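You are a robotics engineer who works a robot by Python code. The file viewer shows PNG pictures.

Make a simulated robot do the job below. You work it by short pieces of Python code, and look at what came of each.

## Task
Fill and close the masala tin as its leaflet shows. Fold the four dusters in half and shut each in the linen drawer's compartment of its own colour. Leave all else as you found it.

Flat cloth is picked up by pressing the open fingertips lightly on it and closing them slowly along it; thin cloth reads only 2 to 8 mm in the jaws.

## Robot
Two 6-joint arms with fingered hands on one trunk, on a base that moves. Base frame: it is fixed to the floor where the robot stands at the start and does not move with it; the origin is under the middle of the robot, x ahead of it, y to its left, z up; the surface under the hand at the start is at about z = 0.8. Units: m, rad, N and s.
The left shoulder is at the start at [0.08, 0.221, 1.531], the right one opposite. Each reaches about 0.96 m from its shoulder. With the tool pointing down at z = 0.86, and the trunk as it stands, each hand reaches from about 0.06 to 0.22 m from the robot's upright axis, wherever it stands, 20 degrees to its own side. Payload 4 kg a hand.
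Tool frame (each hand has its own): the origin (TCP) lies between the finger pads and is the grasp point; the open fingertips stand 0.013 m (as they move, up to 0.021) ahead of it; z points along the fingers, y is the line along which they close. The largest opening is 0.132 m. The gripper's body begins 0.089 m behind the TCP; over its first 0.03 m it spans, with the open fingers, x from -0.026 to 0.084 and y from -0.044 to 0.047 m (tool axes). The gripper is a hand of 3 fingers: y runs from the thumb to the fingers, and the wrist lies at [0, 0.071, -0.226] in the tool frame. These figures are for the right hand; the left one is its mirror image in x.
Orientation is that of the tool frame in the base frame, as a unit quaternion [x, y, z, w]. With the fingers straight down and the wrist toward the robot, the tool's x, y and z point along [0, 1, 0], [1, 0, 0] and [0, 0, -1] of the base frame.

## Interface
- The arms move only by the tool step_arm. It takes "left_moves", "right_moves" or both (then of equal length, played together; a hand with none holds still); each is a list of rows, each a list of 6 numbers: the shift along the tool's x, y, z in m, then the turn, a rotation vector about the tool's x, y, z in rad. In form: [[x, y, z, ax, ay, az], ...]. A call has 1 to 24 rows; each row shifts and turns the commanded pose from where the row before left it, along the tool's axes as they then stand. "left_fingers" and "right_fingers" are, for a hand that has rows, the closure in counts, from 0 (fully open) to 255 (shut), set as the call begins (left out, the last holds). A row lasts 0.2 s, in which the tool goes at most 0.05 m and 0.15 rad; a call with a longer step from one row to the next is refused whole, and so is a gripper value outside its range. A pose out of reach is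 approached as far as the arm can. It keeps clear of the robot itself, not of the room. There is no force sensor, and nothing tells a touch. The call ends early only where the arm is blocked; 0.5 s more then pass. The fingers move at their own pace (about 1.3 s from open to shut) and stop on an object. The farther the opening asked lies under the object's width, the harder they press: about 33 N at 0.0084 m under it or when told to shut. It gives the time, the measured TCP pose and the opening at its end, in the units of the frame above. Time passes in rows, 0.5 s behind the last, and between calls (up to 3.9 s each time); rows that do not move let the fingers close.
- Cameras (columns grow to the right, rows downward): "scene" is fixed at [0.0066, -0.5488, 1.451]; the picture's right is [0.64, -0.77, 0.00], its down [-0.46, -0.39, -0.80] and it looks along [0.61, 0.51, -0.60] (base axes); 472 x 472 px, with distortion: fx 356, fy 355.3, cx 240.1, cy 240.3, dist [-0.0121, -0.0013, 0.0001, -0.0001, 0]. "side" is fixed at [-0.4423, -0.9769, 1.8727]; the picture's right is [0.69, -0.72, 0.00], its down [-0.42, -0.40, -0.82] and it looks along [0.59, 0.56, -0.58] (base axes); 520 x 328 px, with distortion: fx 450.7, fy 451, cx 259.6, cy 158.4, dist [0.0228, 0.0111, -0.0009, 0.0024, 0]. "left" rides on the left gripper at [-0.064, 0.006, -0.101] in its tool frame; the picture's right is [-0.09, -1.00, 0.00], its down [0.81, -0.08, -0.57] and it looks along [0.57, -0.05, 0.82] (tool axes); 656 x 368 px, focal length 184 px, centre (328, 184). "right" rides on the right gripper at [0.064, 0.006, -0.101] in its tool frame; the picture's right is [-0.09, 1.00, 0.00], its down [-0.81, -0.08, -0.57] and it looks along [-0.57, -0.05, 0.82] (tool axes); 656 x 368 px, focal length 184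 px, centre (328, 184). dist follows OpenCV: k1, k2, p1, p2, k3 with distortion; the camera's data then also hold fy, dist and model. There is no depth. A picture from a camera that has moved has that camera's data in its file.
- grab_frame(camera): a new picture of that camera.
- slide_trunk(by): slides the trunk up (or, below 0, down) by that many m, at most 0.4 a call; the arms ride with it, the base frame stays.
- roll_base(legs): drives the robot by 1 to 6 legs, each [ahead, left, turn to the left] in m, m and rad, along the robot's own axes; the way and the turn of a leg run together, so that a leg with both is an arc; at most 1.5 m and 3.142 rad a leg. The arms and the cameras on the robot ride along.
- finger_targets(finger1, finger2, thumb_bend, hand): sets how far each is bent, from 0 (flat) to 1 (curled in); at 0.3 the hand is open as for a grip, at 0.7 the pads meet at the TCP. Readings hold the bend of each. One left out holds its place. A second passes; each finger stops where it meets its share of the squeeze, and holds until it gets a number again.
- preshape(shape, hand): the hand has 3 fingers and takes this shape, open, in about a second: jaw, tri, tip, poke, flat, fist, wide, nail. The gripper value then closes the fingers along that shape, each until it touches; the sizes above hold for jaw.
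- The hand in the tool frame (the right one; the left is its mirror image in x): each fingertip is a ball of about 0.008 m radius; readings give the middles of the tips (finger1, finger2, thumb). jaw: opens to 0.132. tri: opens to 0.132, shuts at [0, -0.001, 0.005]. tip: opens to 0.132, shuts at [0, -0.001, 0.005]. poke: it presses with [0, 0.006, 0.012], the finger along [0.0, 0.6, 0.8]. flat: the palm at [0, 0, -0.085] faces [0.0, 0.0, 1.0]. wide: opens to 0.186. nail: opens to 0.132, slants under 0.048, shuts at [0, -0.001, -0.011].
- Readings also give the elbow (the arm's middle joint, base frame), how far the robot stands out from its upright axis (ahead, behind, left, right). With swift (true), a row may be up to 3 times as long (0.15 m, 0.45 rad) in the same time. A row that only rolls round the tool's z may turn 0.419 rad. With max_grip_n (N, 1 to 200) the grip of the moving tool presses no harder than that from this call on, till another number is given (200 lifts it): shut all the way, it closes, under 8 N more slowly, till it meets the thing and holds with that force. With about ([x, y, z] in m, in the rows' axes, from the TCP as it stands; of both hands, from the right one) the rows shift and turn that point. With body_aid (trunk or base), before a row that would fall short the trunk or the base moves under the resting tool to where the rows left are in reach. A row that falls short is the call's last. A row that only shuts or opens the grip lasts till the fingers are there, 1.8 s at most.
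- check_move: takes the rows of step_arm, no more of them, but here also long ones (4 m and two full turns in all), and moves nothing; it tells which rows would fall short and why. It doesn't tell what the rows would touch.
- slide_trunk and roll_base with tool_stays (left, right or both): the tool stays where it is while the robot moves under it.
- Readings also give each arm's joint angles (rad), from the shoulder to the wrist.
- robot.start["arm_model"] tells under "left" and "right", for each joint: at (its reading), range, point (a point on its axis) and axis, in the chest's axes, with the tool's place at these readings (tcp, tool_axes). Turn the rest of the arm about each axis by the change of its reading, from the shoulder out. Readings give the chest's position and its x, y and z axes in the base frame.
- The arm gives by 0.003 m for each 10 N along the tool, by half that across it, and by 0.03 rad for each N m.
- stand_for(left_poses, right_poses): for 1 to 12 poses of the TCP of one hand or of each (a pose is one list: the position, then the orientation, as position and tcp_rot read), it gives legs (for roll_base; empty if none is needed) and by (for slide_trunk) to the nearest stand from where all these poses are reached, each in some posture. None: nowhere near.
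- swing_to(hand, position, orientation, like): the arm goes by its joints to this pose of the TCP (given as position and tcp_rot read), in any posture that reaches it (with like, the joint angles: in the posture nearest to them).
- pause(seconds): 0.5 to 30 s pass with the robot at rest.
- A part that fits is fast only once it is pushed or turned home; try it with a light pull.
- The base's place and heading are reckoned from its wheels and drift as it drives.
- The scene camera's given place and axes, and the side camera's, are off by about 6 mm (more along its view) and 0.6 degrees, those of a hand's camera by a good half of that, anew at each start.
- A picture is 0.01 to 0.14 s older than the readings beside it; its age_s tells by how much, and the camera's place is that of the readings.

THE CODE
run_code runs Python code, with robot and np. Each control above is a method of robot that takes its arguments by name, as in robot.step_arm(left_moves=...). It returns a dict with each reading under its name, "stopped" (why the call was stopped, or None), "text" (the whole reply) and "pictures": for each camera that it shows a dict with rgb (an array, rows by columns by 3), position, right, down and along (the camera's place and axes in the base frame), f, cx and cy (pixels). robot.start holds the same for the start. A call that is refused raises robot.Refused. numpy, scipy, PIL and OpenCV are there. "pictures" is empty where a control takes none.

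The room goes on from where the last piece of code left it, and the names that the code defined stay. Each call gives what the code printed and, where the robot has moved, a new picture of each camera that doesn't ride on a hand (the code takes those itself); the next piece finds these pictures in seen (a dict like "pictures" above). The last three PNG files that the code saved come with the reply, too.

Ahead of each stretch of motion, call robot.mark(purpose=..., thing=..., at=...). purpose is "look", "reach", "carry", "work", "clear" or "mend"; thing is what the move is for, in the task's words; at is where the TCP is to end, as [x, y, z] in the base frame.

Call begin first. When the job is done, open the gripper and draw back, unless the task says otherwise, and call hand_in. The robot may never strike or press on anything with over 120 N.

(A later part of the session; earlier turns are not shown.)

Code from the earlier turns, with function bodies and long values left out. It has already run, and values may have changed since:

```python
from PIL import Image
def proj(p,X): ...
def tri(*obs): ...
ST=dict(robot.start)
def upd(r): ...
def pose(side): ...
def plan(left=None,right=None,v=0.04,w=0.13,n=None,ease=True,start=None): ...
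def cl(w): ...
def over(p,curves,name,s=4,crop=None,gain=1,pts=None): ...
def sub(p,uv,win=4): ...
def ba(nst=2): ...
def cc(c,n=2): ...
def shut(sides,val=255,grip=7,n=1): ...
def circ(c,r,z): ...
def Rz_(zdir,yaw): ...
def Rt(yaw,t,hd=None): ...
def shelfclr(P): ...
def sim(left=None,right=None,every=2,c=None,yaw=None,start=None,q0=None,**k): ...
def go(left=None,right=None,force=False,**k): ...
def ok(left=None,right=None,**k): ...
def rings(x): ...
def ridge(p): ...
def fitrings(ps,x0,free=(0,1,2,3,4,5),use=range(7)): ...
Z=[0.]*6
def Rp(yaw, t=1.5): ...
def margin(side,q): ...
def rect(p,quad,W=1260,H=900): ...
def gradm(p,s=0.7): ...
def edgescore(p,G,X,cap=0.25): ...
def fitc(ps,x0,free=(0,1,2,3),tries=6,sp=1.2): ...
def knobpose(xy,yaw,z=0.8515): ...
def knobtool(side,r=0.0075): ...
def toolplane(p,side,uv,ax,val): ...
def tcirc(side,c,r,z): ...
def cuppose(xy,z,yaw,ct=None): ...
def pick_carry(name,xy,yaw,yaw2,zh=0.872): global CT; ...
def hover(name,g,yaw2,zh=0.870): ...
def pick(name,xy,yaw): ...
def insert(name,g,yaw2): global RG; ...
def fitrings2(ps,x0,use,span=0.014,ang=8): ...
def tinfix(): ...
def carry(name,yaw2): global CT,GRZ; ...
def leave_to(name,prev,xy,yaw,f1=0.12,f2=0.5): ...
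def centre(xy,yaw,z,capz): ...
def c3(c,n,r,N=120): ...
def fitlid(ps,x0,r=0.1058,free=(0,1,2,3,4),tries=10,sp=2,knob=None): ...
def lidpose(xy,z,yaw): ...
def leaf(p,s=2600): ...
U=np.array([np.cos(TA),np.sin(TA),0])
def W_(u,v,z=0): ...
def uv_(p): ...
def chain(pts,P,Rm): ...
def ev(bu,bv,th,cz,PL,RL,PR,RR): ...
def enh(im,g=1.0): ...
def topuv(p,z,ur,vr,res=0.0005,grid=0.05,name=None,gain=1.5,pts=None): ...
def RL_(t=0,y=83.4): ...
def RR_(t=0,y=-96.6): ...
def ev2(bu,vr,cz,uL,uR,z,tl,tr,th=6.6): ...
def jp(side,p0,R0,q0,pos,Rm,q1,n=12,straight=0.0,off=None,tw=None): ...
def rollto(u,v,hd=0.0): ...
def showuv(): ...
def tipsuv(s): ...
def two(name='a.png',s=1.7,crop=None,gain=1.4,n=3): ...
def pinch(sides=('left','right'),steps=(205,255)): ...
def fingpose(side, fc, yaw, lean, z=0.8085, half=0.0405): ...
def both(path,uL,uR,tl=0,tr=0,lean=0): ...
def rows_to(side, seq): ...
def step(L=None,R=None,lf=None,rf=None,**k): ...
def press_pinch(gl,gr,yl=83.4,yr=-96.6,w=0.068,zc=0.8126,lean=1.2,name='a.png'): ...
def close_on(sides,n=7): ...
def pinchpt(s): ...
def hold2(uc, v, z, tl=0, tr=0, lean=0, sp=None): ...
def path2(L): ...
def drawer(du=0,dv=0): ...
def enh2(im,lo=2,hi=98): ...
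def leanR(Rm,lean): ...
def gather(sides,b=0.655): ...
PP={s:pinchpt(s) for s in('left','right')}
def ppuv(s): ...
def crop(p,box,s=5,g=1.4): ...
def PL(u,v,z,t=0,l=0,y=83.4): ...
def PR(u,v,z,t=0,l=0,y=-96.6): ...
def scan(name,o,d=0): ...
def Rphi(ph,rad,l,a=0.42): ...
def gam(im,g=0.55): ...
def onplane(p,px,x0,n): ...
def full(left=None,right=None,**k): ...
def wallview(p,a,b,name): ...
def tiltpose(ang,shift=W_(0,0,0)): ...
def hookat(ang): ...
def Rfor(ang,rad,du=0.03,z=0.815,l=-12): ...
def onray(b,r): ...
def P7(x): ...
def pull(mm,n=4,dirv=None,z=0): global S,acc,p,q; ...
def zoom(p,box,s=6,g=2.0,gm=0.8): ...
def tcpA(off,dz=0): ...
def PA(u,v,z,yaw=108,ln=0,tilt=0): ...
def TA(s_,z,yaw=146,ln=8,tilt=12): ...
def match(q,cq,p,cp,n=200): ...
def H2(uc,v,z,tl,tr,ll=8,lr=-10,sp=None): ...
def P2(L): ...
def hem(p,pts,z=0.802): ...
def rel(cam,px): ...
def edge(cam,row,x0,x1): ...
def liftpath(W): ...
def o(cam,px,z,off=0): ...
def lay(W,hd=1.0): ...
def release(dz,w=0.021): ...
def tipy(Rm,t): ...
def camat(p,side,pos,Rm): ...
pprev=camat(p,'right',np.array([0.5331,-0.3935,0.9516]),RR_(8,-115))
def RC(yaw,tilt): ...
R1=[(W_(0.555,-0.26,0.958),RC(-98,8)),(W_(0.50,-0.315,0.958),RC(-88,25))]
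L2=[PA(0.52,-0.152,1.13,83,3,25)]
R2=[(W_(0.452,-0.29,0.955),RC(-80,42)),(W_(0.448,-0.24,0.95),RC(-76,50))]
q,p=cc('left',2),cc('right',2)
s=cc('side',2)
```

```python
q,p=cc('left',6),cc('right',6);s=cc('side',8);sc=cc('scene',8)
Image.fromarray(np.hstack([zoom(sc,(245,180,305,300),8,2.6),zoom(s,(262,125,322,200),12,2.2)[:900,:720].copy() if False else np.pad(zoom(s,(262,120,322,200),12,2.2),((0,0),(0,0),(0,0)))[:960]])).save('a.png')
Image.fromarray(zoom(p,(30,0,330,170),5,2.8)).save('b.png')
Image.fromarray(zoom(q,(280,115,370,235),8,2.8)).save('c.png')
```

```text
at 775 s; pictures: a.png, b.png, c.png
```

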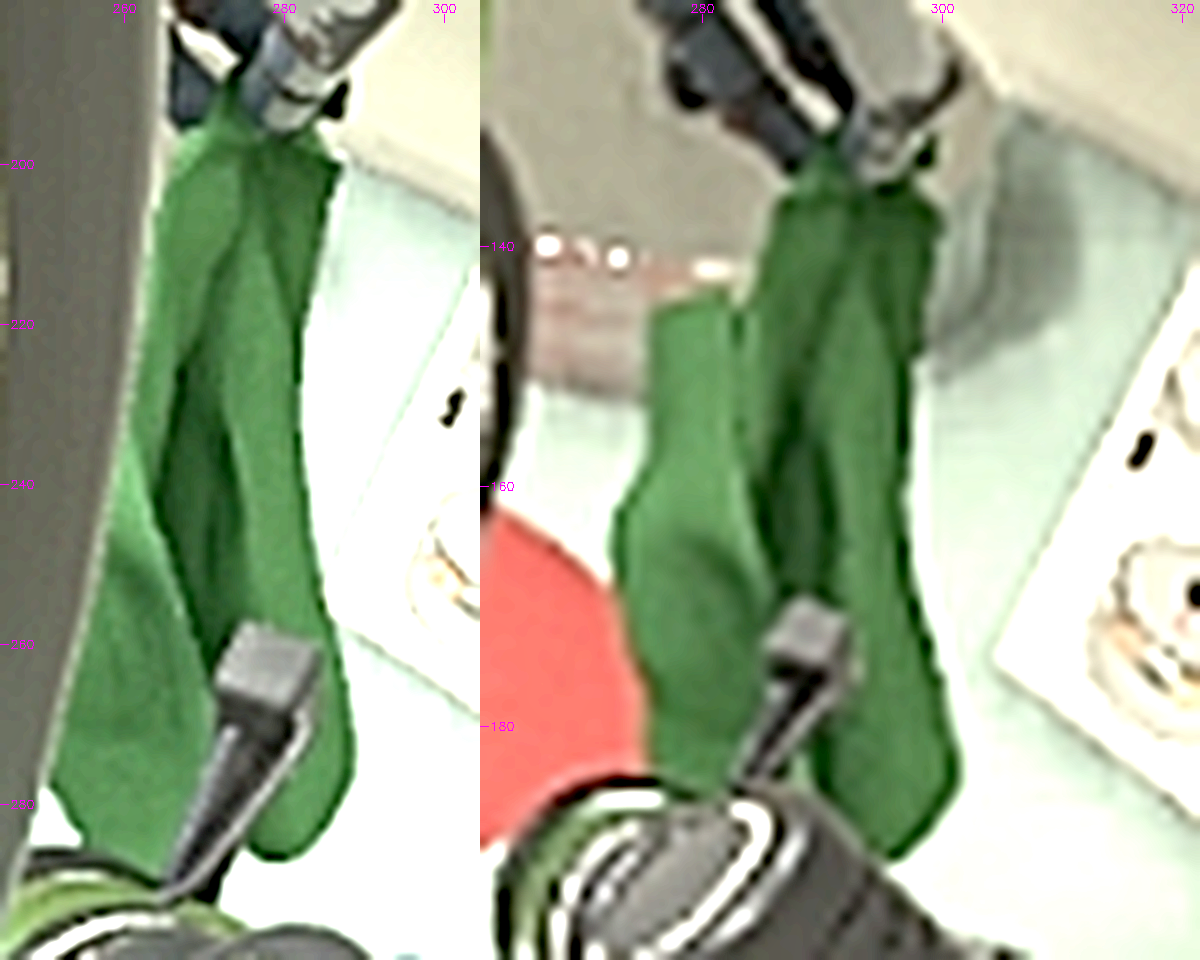

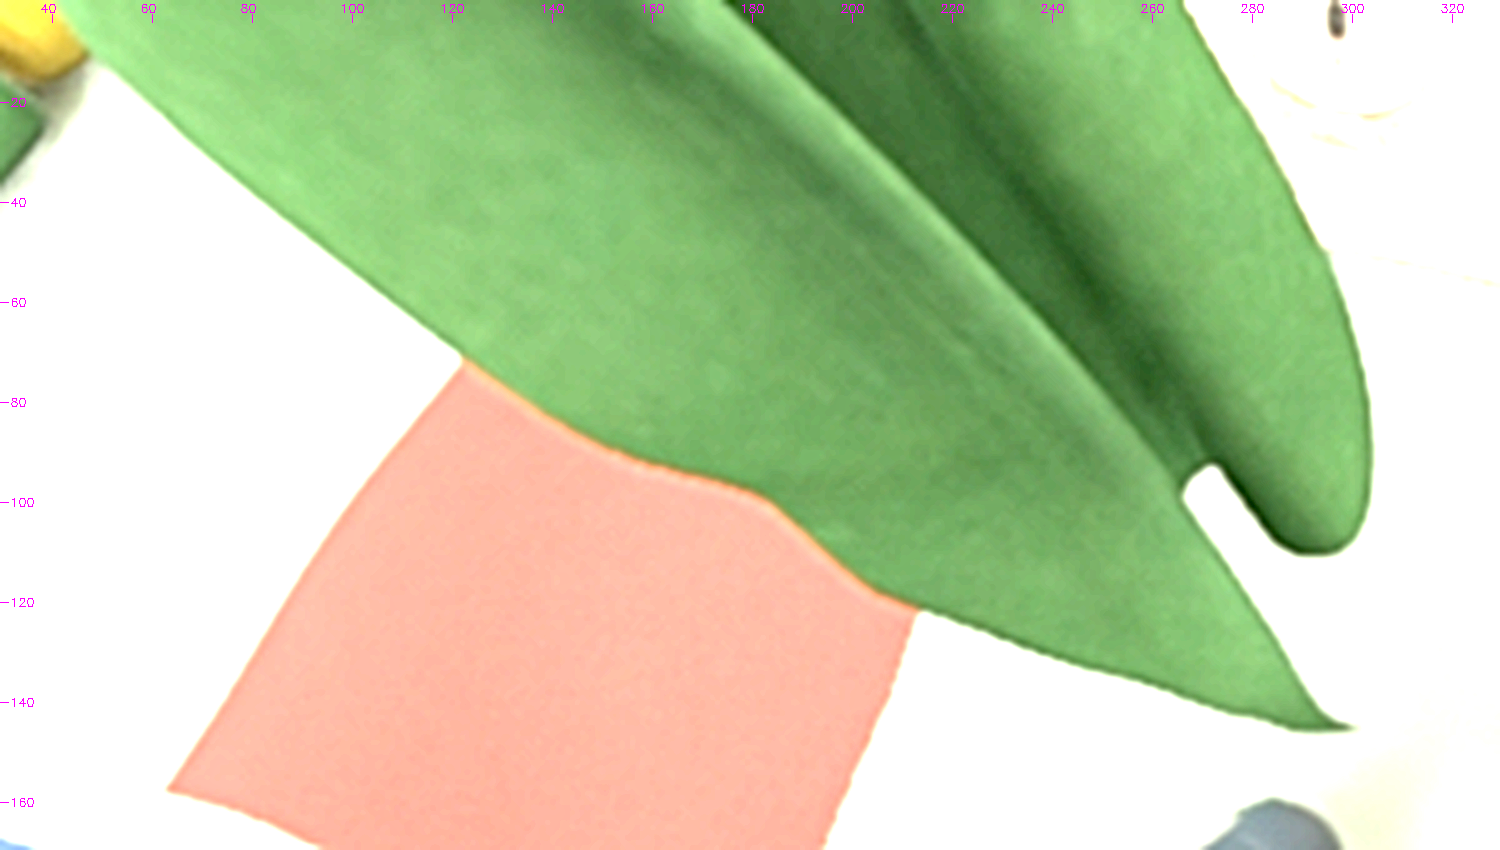

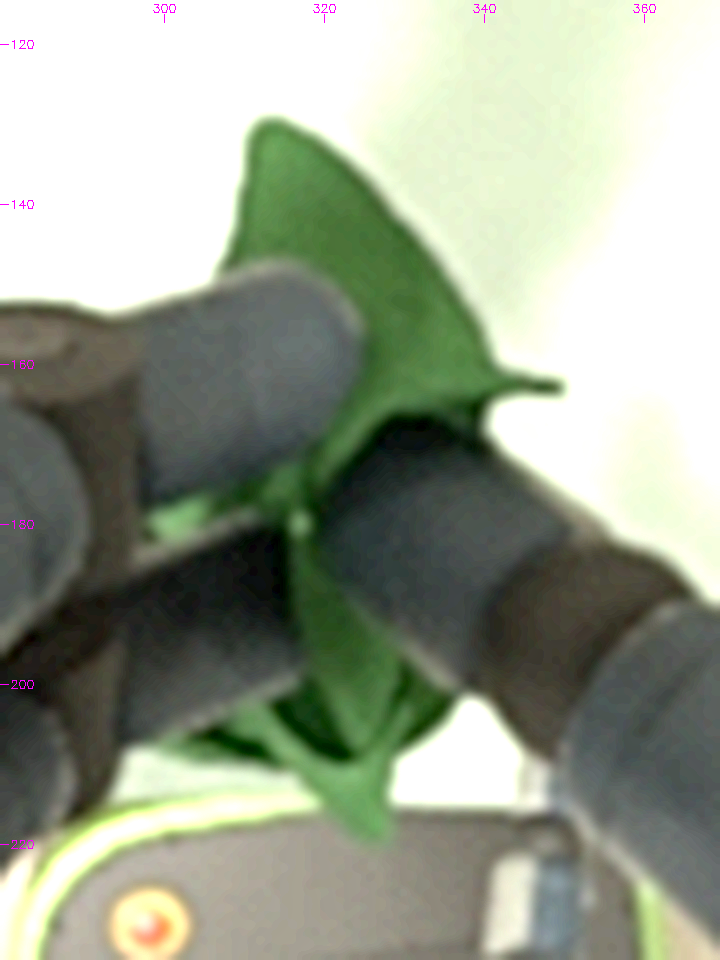

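```python
pu=camat(pprev,'right',np.array([0.5397,-0.2482,0.9539]),RR_(1,-102))
# pprev was built from the picture taken at that pose; rebuild its place from the present rigid mount
pu=camat(p,'right',np.array([0.5397,-0.2482,0.9539]),RR_(1,-102));pu['rgb']=pprev['rgb']
dl=np.array([0.4979,-0.212,1.135])-np.array([0.418,-0.2033,1.129]);pu['position']=pu['position']+dl
X,e=tri((p,np.array([299,145.])),(pu,np.array([346,222.])));print('tip',uv_(X),e)
print('right hem');match(p,[(288,133),(278,116),(266,98),(245,68),(220,40)],pu,[(346,222),(350,238),(355,270),(359,300),(360,345)])
print('left hem');match(p,[(280,143),(265,139),(245,133),(213,121)],pu,[(346,222),(338,225),(330,226),(320,222),(310,218)])
print('left hem sc');match(p,[(213,121),(183,100),(150,88)],sc,[(262,300),(256,286),(254,281),(251,278)])
for a in [(183,100),(150,88),(213,121)]:
    print(a,[uv_(onplane(p,np.array(a,float),W_(uu,0,0),U)).round(3).tolist() for uu in(0.46,0.48,0.50)])
```

```text
tip [ 0.4964 -0.182   0.8608] [array([0.5, 0.1]), array([-0.3,  0.2])]
right hem
(288, 133) [353. 254.] [ 0.485  -0.1858  0.9093] 0.0
(278, 116) [356. 275.] [ 0.4835 -0.1863  0.9373] 0.0
(266, 98) [358. 295.] [ 0.4816 -0.1863  0.9594] 0.1
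(245, 68) [359. 320.] [ 0.4808 -0.1841  0.9826] 0.0
(220, 40) [360. 341.] [ 0.478  -0.182   0.9993] 0.4
left hem
(280, 143) [331. 226.] [ 0.4926 -0.1581  0.8609] 0.0
(265, 139) [312. 219.] [ 0.4985 -0.1292  0.8463] 0.0
(245, 133) [310. 218.] [ 0.4981 -0.1166  0.8516] 21.5
(213, 121) [310. 218.] [ 0.498  -0.1072  0.8697] 59.1
left hem sc
(213, 121) [251. 278.] [ 0.4553 -0.1595  0.9529] 17.1
(183, 100) [251. 278.] [ 0.4387 -0.1808  0.987 ] 52.6
(150, 88) [251. 278.] [ 0.4252 -0.1975  1.009 ] 85.8
(183, 100) [[0.46, -0.144, 0.971], [0.48, -0.096, 0.932], [0.5, -0.047, 0.894]]
(150, 88) [[0.46, -0.126, 0.975], [0.48, -0.069, 0.939], [0.5, -0.012, 0.902]]
(213, 121) [[0.46, -0.15, 0.951], [0.48, -0.104, 0.904], [0.5, -0.058, 0.857]]
at 775 s; pictures: none, as the robot has not moved
```

```python
RK=RC(-44,58);pk=W_(0.490,-0.173,0.882);zk=RK[:,2]
def KP(d,Rm=None): 
    Rm=RK if Rm is None else Rm;return (pk-zk*(0.005+d),Rm)
R=[(W_(0.452,-0.238,0.93),RC(-58,55)),KP(0.05),KP(0.0)]
print(uv_(KP(0.05)[0]),full(None,R));sim([pose('left')],R,every=3)
```

```text
[ 0.4617 -0.2101  0.9111] every row is in reach
right fingertips at the last pose, as now bent (base frame): [[0.493, -0.243, 0.894], [0.484, -0.252, 0.874], [0.447, -0.209, 0.885]]
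l 0 [ 0.498 -0.212  1.135] q [-0.32  0.46  2.03  0.73 -1.86  1.97] e 0.000 wr [ 0.41 -0.12  1.34] el [ 0.18 -0.06  1.09] shelf 0.171
l 3 [ 0.498 -0.212  1.135] q [-0.32  0.46  2.03  0.73 -1.86  1.97] e 0.000 wr [ 0.41 -0.12  1.34] el [ 0.18 -0.06  1.09] shelf 0.171
l 6 [ 0.498 -0.212  1.135] q [-0.32  0.46  2.03  0.73 -1.86  1.97] e 0.000 wr [ 0.41 -0.12  1.34] el [ 0.18 -0.06  1.09] shelf 0.171
l 8 [ 0.498 -0.212  1.135] q [-0.32  0.46  2.03  0.73 -1.86  1.97] e 0.000 wr [ 0.41 -0.12  1.34] el [ 0.18 -0.06  1.09] shelf 0.171
r 0 [ 0.416 -0.291  0.949] q [-0.13 -0.34  2.17  0.82 -1.15  1.12] e 0.000 wr [ 0.27 -0.4   1.09] el [-0.07 -0.47  1.04] shelf 0.380
r 3 [ 0.421 -0.289  0.933] q [ 0.02 -0.28  2.04  1.05 -1.4   0.75] e 0.000 wr [ 0.3  -0.44  1.06] el [-0.05 -0.45  1.03] shelf 0.370
r 6 [ 0.44  -0.256  0.906] q [ 0.04 -0.11  1.78  1.15 -1.6   0.48] e 0.000 wr [ 0.36 -0.44  1.03] el [ 0.01 -0.45  1.03] shelf 0.353
r 8 [ 0.464 -0.231  0.885] q [-0.03 -0.04  1.65  1.15 -1.51  0.45] e 0.000 wr [ 0.38 -0.42  1.  ] el [ 0.04 -0.45  1.03] shelf 0.358
arm-arm [0.27 0.27 0.28 0.29 0.3  0.3  0.31 0.31 0.31]
at 775 s; pictures: scene, side
```

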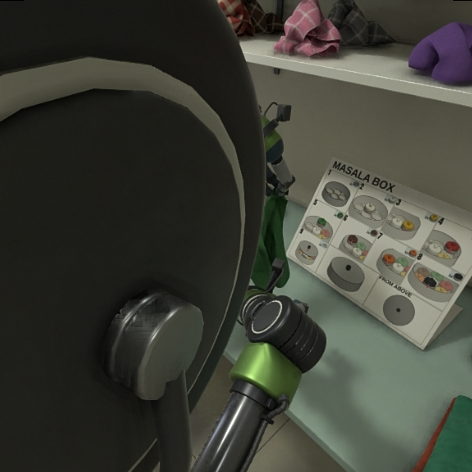

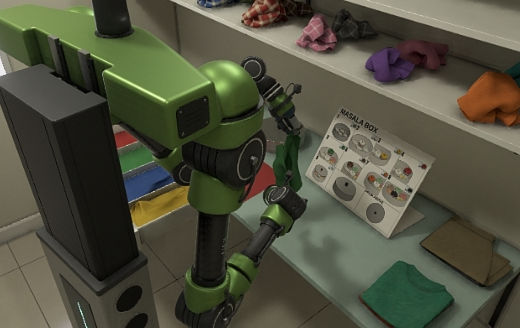

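```python
hk=np.array([zk[0],zk[1],0]);hk/=np.linalg.norm(hk)
pre=(KP(0)[0]-0.045*hk+[0,0,0.006],RK)
R=[(W_(0.45,-0.235,0.92),RC(-58,55)),pre]
go(None,R,v=0.02)
p2=cc('right',1);p3=cc('right',1);q=cc('left',1)
Image.fromarray(np.hstack([zoom(x,(220,30,420,220),4,2.2) for x in(p2,p3)])).save('a.png')
print(proj(p3,X),proj(p3,pk))
```

```text
right 6 rows; at [ 0.4326 -0.2629  0.8921] err mm [-0.1  0.7  1.5] deg 0.4 w 0.04
[[343.0083 140.4129]] [[329.2603 122.091 ]]
at 777 s; pictures: scene, side, a.png
```

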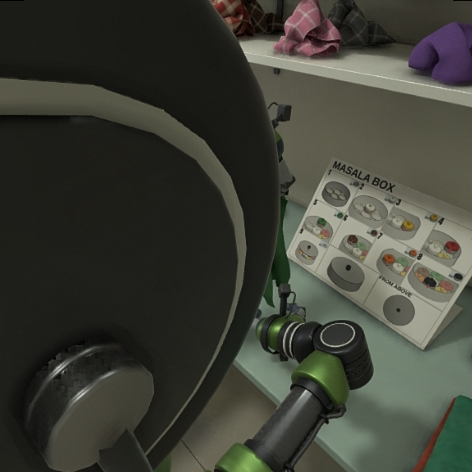

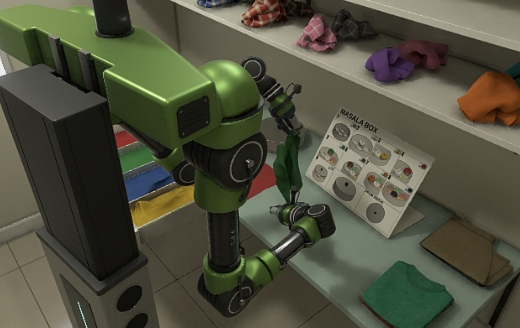

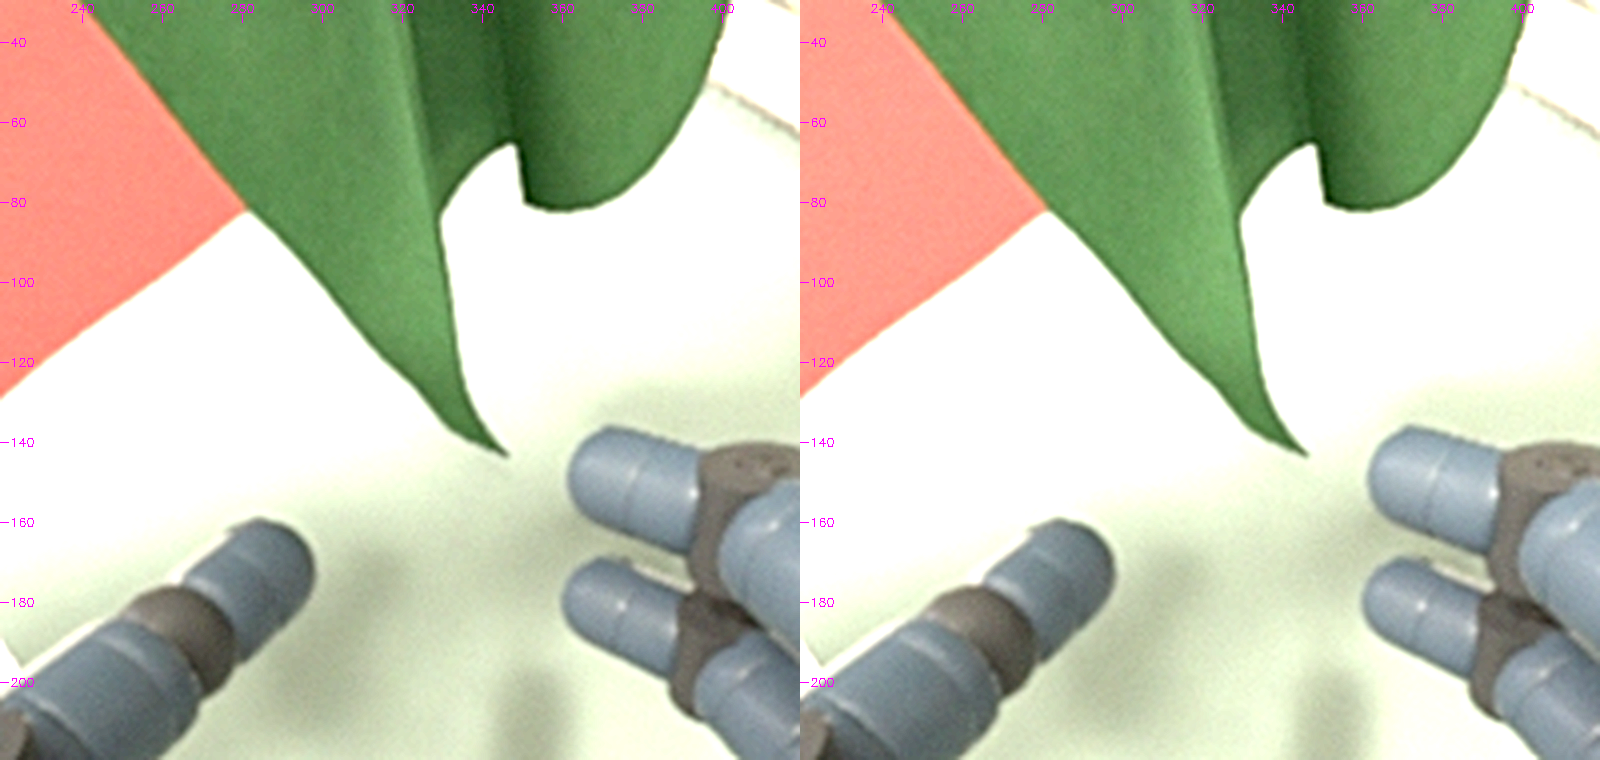

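```python
X2,e=tri((p,np.array([299,145.])),(p3,np.array([346.5,143.5])),(pu,np.array([346,222.])));print(uv_(X2),e)
pk=pk+(X2-X)*0.8+0.002*hk
go(None,[KP(0)],v=0.015)
p0=cc('right',1)
upd(robot.step_arm(right_moves=[Z]*4,right_fingers=255,max_grip_n=25))
print(ST['right_width'],ST['right_fingertips'])
p1=cc('right',2)
Image.fromarray(np.hstack([zoom(x,(240,80,420,240),4,2.4) for x in(p0,p1)])).save('a.png')
```

```text
[ 0.4967 -0.1832  0.8601] [array([1.6, 0.4]), array([-2.4, -2. ]), array([ 0.4, -0.4])]
right 5 rows; at [ 0.4657 -0.2306  0.8852] err mm [0.3 0.1 1.1] deg 0.2 w 0.04
0.0001 [[0.0116, 0.0056, 0.0066], [-0.012, 0.0065, 0.0073], [0.0004, -0.0072, 0.0062]]
at 781 s; pictures: scene, side, a.png
```

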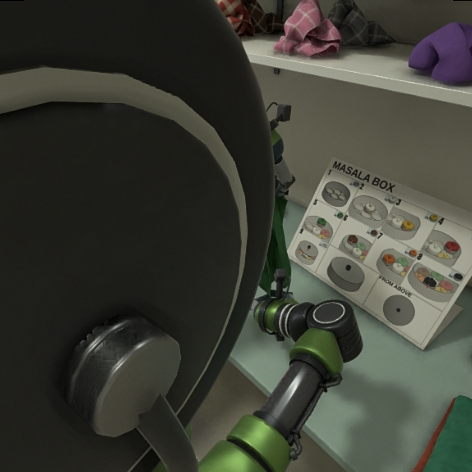

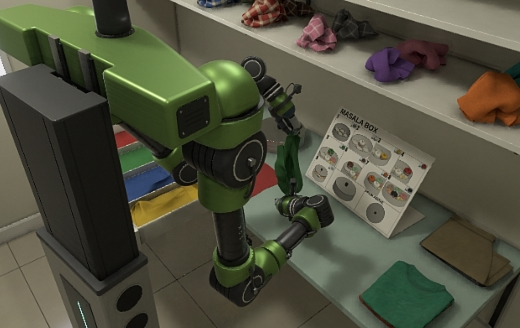

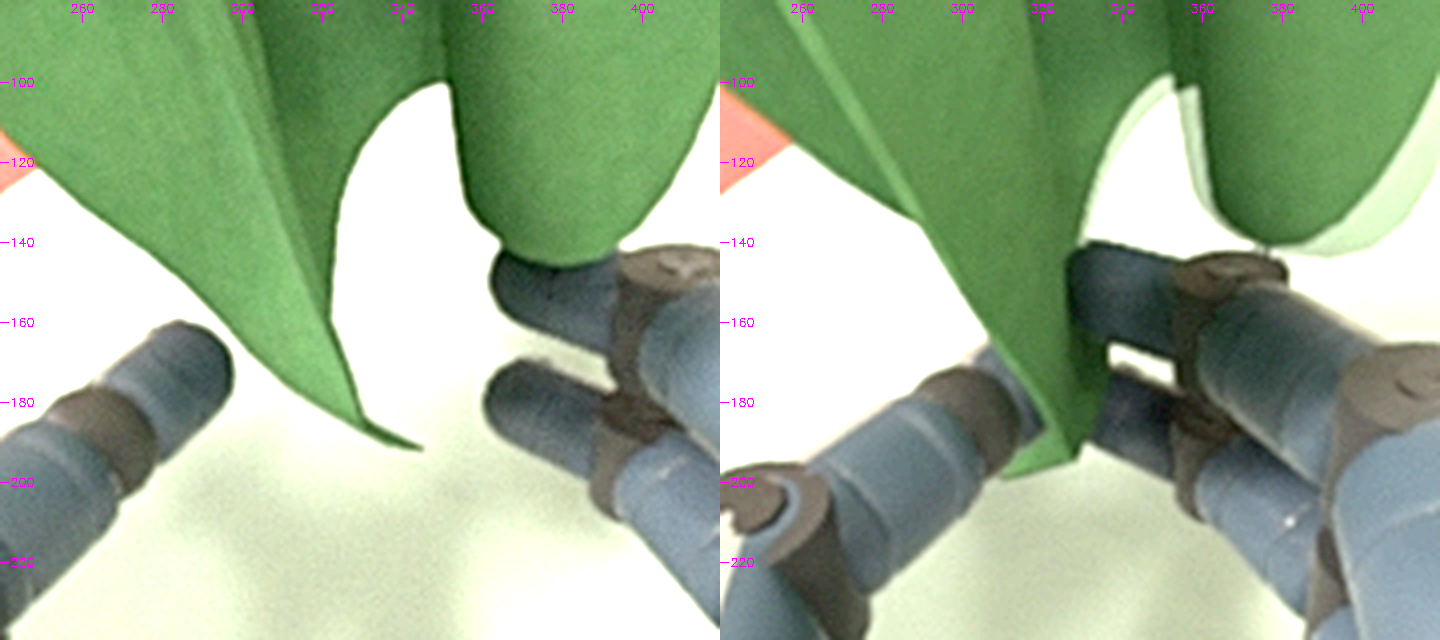

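```python
PP['right']=pinchpt('right')
def PRk(u,v,z,Rm): return (W_(u,v,z)-Rm@PP['right'],Rm)
R=[PRk(0.455,-0.23,0.915,RC(-58,48)),PRk(0.428,-0.272,1.0,RC(-75,36)),PRk(0.42,-0.28,1.08,RC(-88,27)),PRk(0.42,-0.275,1.135,RC(-96.6,26))]
L=[PA(0.545,-0.13,1.11,83,3,24),PA(0.57,-0.11,1.06,83,3,20),PA(0.585,-0.10,1.03,83,3,16),PA(0.58,-0.11,1.01,83,3,14)]
rows,poses=plan(L,R,v=0.022)
d=[np.linalg.norm((a+A@PP['left'])-(b+B@PP['right'])) for a,A,b,B in zip(*poses['left'],*poses['right'])];print(np.round(d,3))
print(ok(L,R));sim(L,R,every=30)
```

```text
[0.251 0.246 0.239 0.235 0.236 0.227 0.219 0.216 0.218 0.224 0.226 0.232 0.242 0.25  0.253 0.258 0.262]
right hand would fall short: row 10, 11 (row 10: joint 3 at its end (1 is at the shoulder); short by 0.008 m and 0.017 rad; the last pose is in reach with the trunk moved
l 0 [ 0.498 -0.212  1.135] q [-0.31  0.46  2.03  0.73 -1.87  1.97] e 0.000 wr [ 0.41 -0.12  1.34] el [ 0.18 -0.06  1.09] shelf 0.172
l 11 [ 0.562 -0.177  1.015] q [-0.21  0.51  1.56  0.76 -1.74  1.76] e 0.000 wr [ 0.52 -0.09  1.23] el [ 0.2  -0.04  1.1 ] shelf 0.127
r 0 [ 0.466 -0.231  0.885] q [-0.03 -0.04  1.64  1.15 -1.51  0.45] e 0.000 wr [ 0.38 -0.42  1.  ] el [ 0.04 -0.45  1.03] shelf 0.356
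r 11 [ 0.383 -0.322  1.141] q [-0.21  0.17  2.57  0.54 -2.01  2.22] e 0.002 wr [ 0.28 -0.38  1.34] el [ 0.12 -0.43  1.04] shelf 0.269
arm-arm [0.31 0.3  0.3  0.29 0.28 0.27 0.26 0.26 0.26 0.27 0.26 0.26]
at 783 s; pictures: scene, side
```

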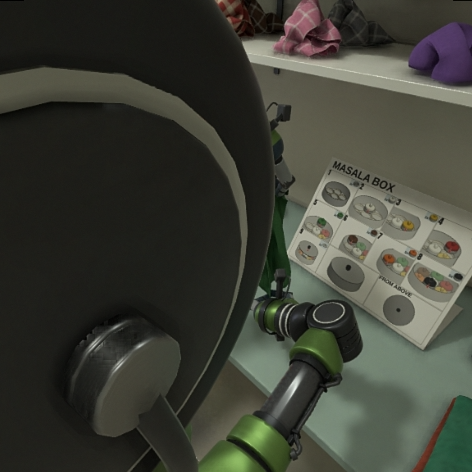

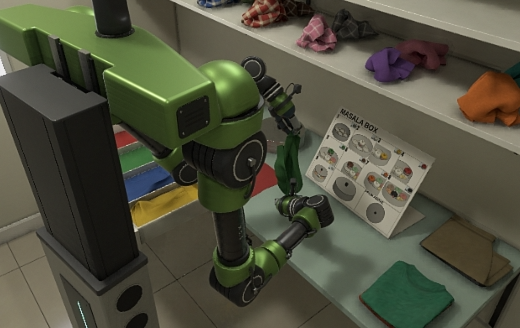

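```python
R=[PRk(0.465,-0.225,0.915,RC(-58,48)),PRk(0.45,-0.26,1.0,RC(-75,36)),PRk(0.45,-0.255,1.075,RC(-88,27)),PRk(0.45,-0.245,1.125,RC(-96.6,25))]
L=[PA(0.55,-0.115,1.11,83,3,26),PA(0.575,-0.09,1.06,83,3,24),PA(0.59,-0.075,1.025,83,3,20),PA(0.59,-0.065,0.995,83,3,16)]
rows,poses=plan(L,R,v=0.022)
d=[np.linalg.norm((a+A@PP['left'])-(b+B@PP['right'])) for a,A,b,B in zip(*poses['left'],*poses['right'])];print(np.round(d,3))
print(ok(L,R));sim(L,R,every=30)
robot.mark(purpose='work',thing='green duster (spread it)',at=[float(x) for x in R[-1][0]])
go(L,R,v=0.022)
q,p=two(n=1,gain=1.6)
s=cc('side',2)
Image.fromarray(zoom(s,(220,100,400,290),5,1.6)).save('b.png')
```

```text
[0.251 0.245 0.239 0.237 0.236 0.224 0.217 0.214 0.218 0.218 0.22  0.226 0.235 0.245 0.256 0.262]
every row is in reach
l 0 [ 0.498 -0.212  1.135] q [-0.31  0.46  2.03  0.73 -1.87  1.97] e 0.000 wr [ 0.41 -0.12  1.34] el [ 0.18 -0.06  1.09] shelf 0.172
l 10 [ 0.577 -0.133  1.   ] q [-0.13  0.5   1.52  0.78 -1.74  1.65] e 0.000 wr [ 0.53 -0.04  1.21] el [ 0.2  -0.02  1.1 ] shelf 0.135
r 0 [ 0.466 -0.231  0.885] q [-0.03 -0.04  1.64  1.15 -1.51  0.45] e 0.000 wr [ 0.38 -0.42  1.  ] el [ 0.04 -0.45  1.03] shelf 0.356
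r 10 [ 0.416 -0.295  1.131] q [-0.26  0.22  2.44  0.5  -1.94  2.21] e 0.000 wr [ 0.31 -0.35  1.34] el [ 0.13 -0.41  1.05] shelf 0.241
arm-arm [0.31 0.3  0.3  0.29 0.27 0.26 0.25 0.25 0.25 0.26 0.27]
left 15 rows; at [ 0.5758 -0.1338  0.9995] err mm [-1.3 -0.5 -0.3] deg 0.3 w 0.0003
right 15 rows; at [ 0.4161 -0.2949  1.1319] err mm [0.1 0.4 0.8] deg 0.3 w 0.0001
at 788 s; pictures: scene, side, a.png, b.png
```

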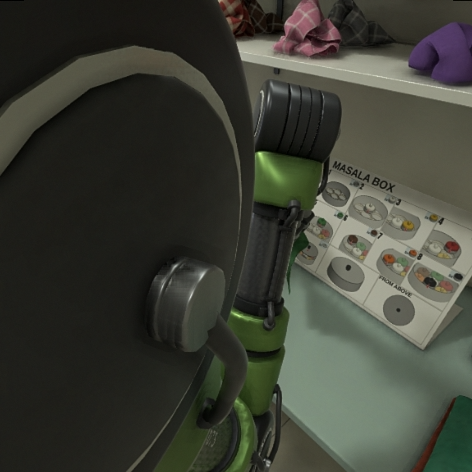

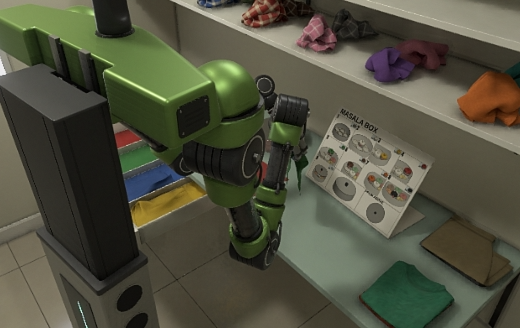

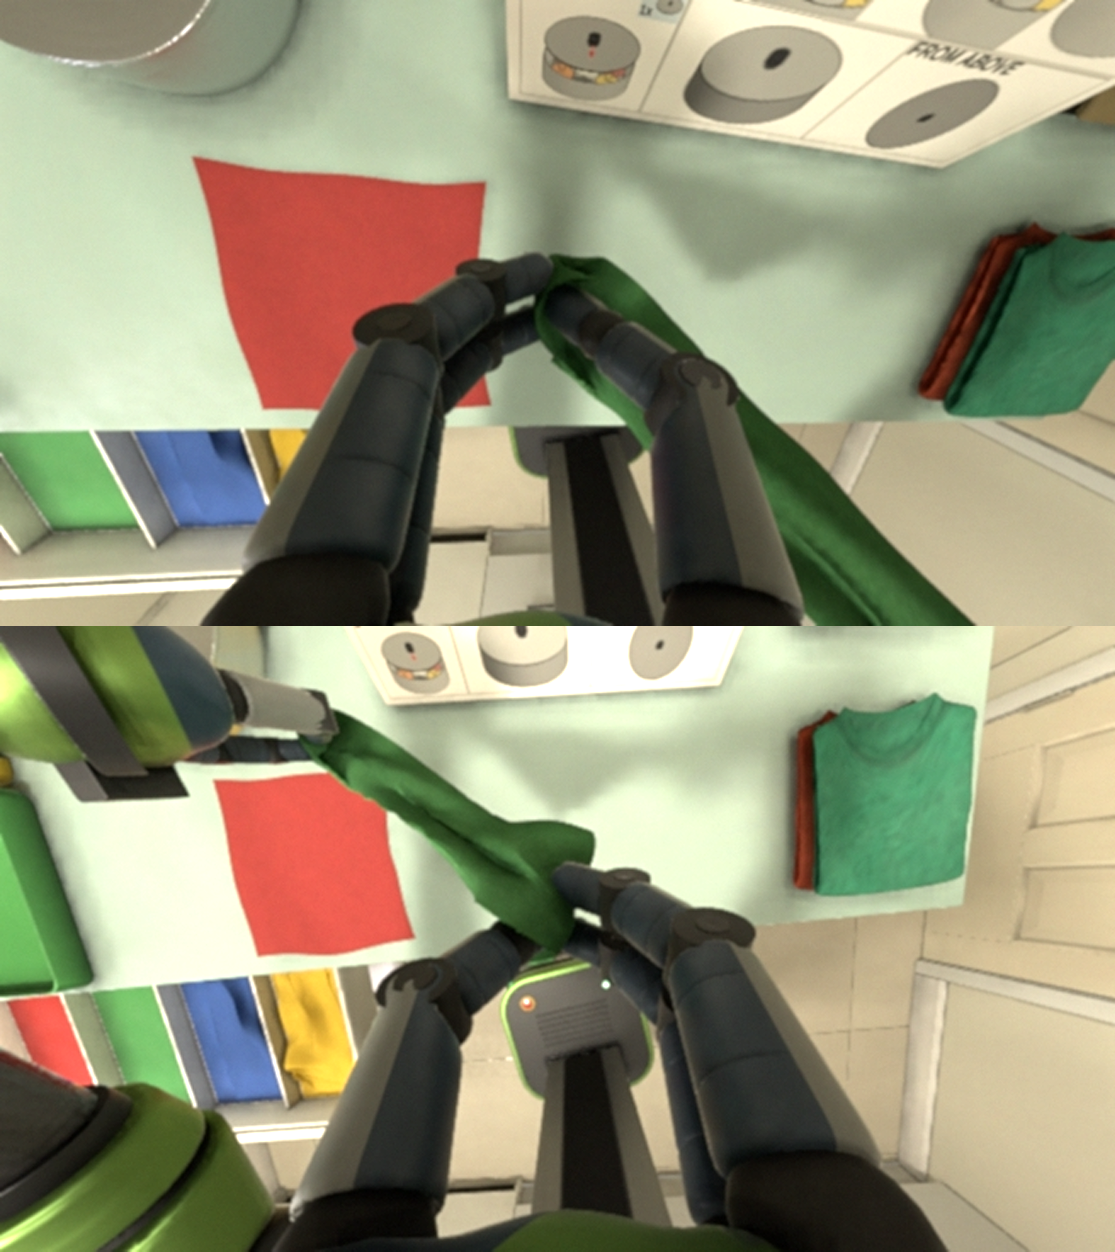

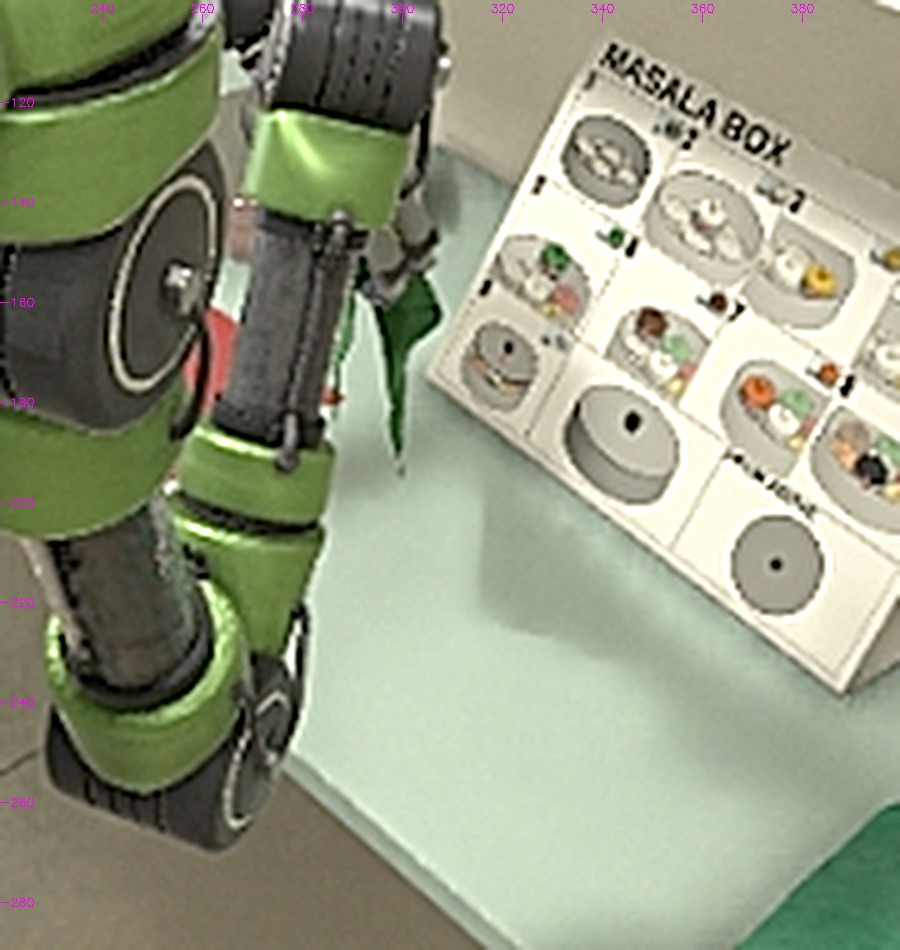

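```python
L=[PA(0.575,-0.10,0.955,83,3,10),PA(0.55,-0.135,0.92,83,3,6)]
print(ok(L,None));sim(L,[pose('right')],every=30)
go(L,None,v=0.022)
L=[PA(0.552,-0.133,0.921,83,3,6),PA(0.556,-0.128,0.925,83,3,6),PA(0.575,-0.11,0.945,83,2,5),PA(0.60,-0.13,0.95,90,0,4)]
print(ok(L,None))
go(L,None,lf=cl(0.05),v=0.012)
upd(robot.pause(seconds=1.0))
q,p=two(n=1,gain=1.6)
s=cc('side',2)
Image.fromarray(zoom(s,(220,100,400,290),5,1.6)).save('b.png')
```

```text
every row is in reach
l 0 [ 0.576 -0.134  1.   ] q [-0.13  0.49  1.54  0.78 -1.74  1.66] e 0.000 wr [ 0.52 -0.04  1.21] el [ 0.2  -0.02  1.09] shelf 0.137
l 5 [ 0.53  -0.198  0.925] q [-0.26  0.45  1.41  0.75 -1.66  1.75] e 0.000 wr [ 0.52 -0.11  1.15] el [ 0.18 -0.05  1.08] shelf 0.185
r 0 [ 0.416 -0.295  1.132] q [-0.26  0.22  2.45  0.49 -1.95  2.21] e 0.000 wr [ 0.31 -0.35  1.34] el [ 0.13 -0.41  1.05] shelf 0.241
r 5 [ 0.416 -0.295  1.132] q [-0.26  0.22  2.45  0.49 -1.95  2.21] e 0.000 wr [ 0.31 -0.35  1.34] el [ 0.13 -0.41  1.05] shelf 0.241
arm-arm [0.27 0.26 0.25 0.24 0.23 0.23]
left 7 rows; at [ 0.5294 -0.197   0.926 ] err mm [-0.8  1.3  1. ] deg 0.2 w 0.0003
every row is in reach
left 8 rows; at [ 0.5805 -0.1992  0.953 ] err mm [-0.2  0.2 -1.9] deg 0.6 w 0.0505
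at 797 s; pictures: scene, side, a.png, b.png
```

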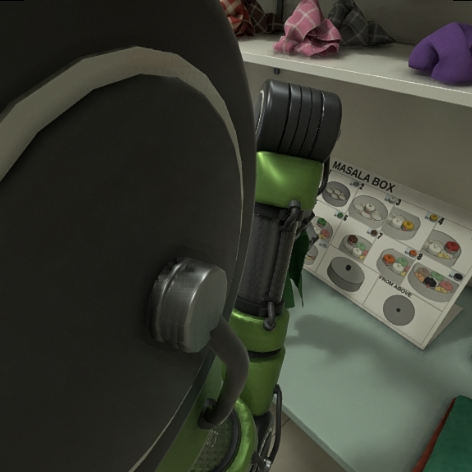

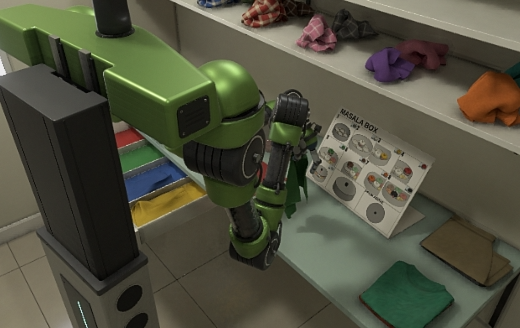

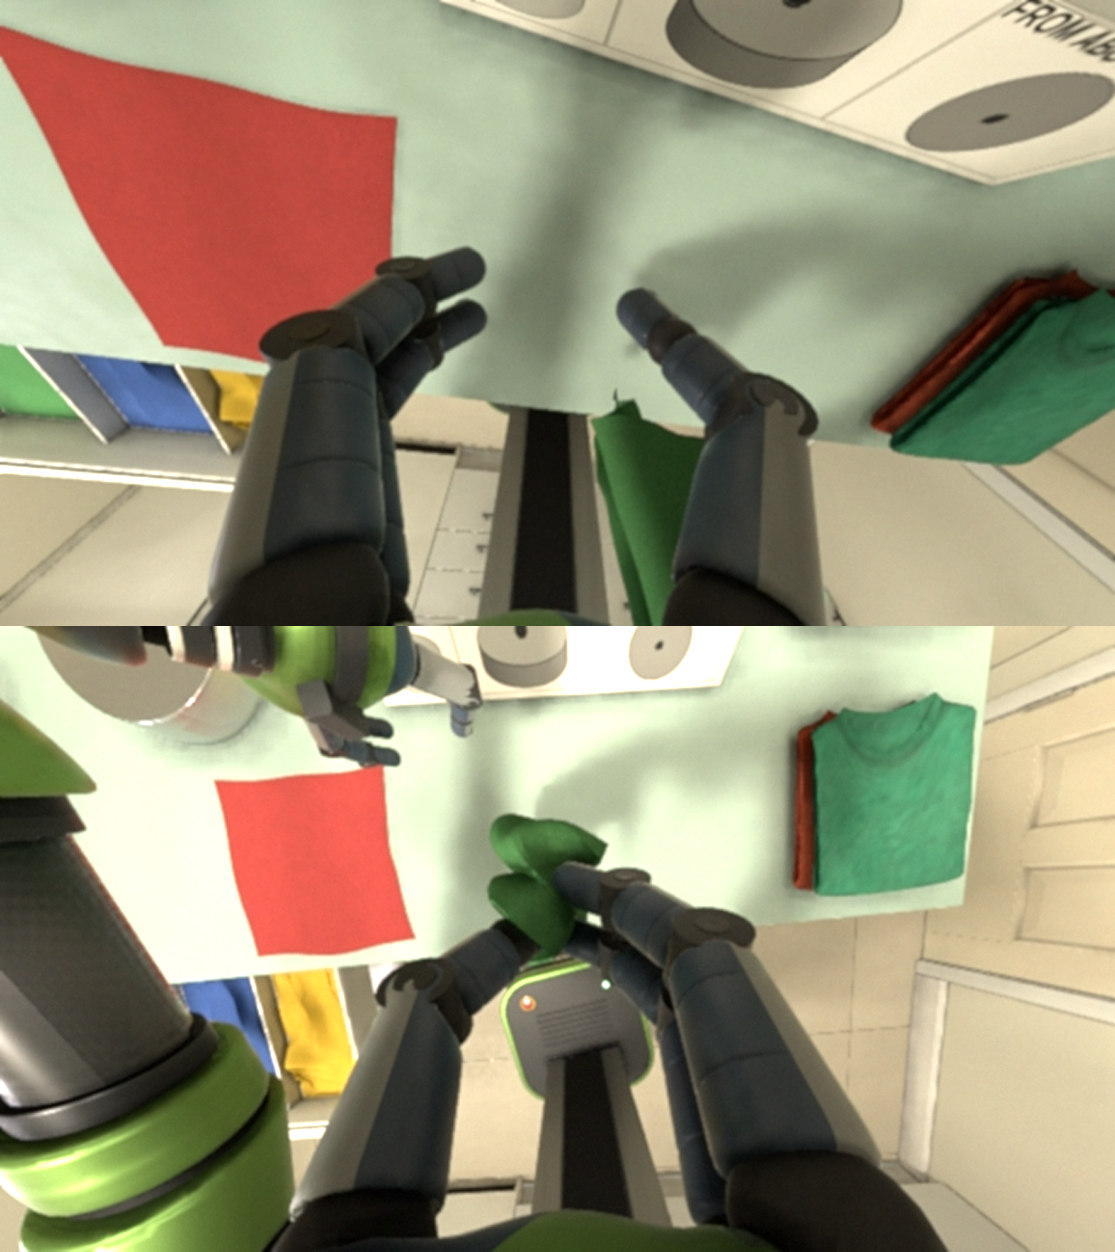

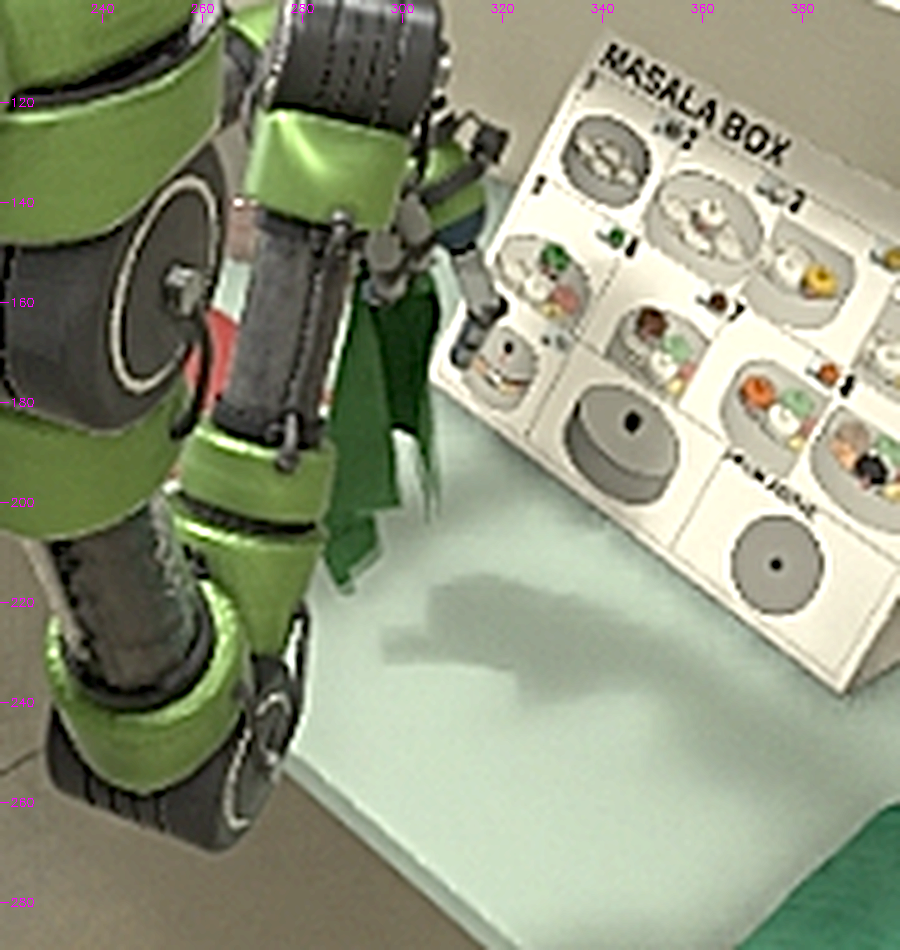

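```python
q,p=cc('left',5),cc('right',5);s=cc('side',6);sc=cc('scene',6)
Image.fromarray(np.hstack([zoom(q,(330,215,430,368),6,2.6),zoom(p,(275,90,385,243),6,2.4)])).save('a.png')
Image.fromarray(np.hstack([zoom(s,(275,150,320,225),12,2.2),zoom(sc,(275,215,325,315),9,2.6)])).save('b.png')
```

```text
at 799 s; pictures: a.png, b.png
```

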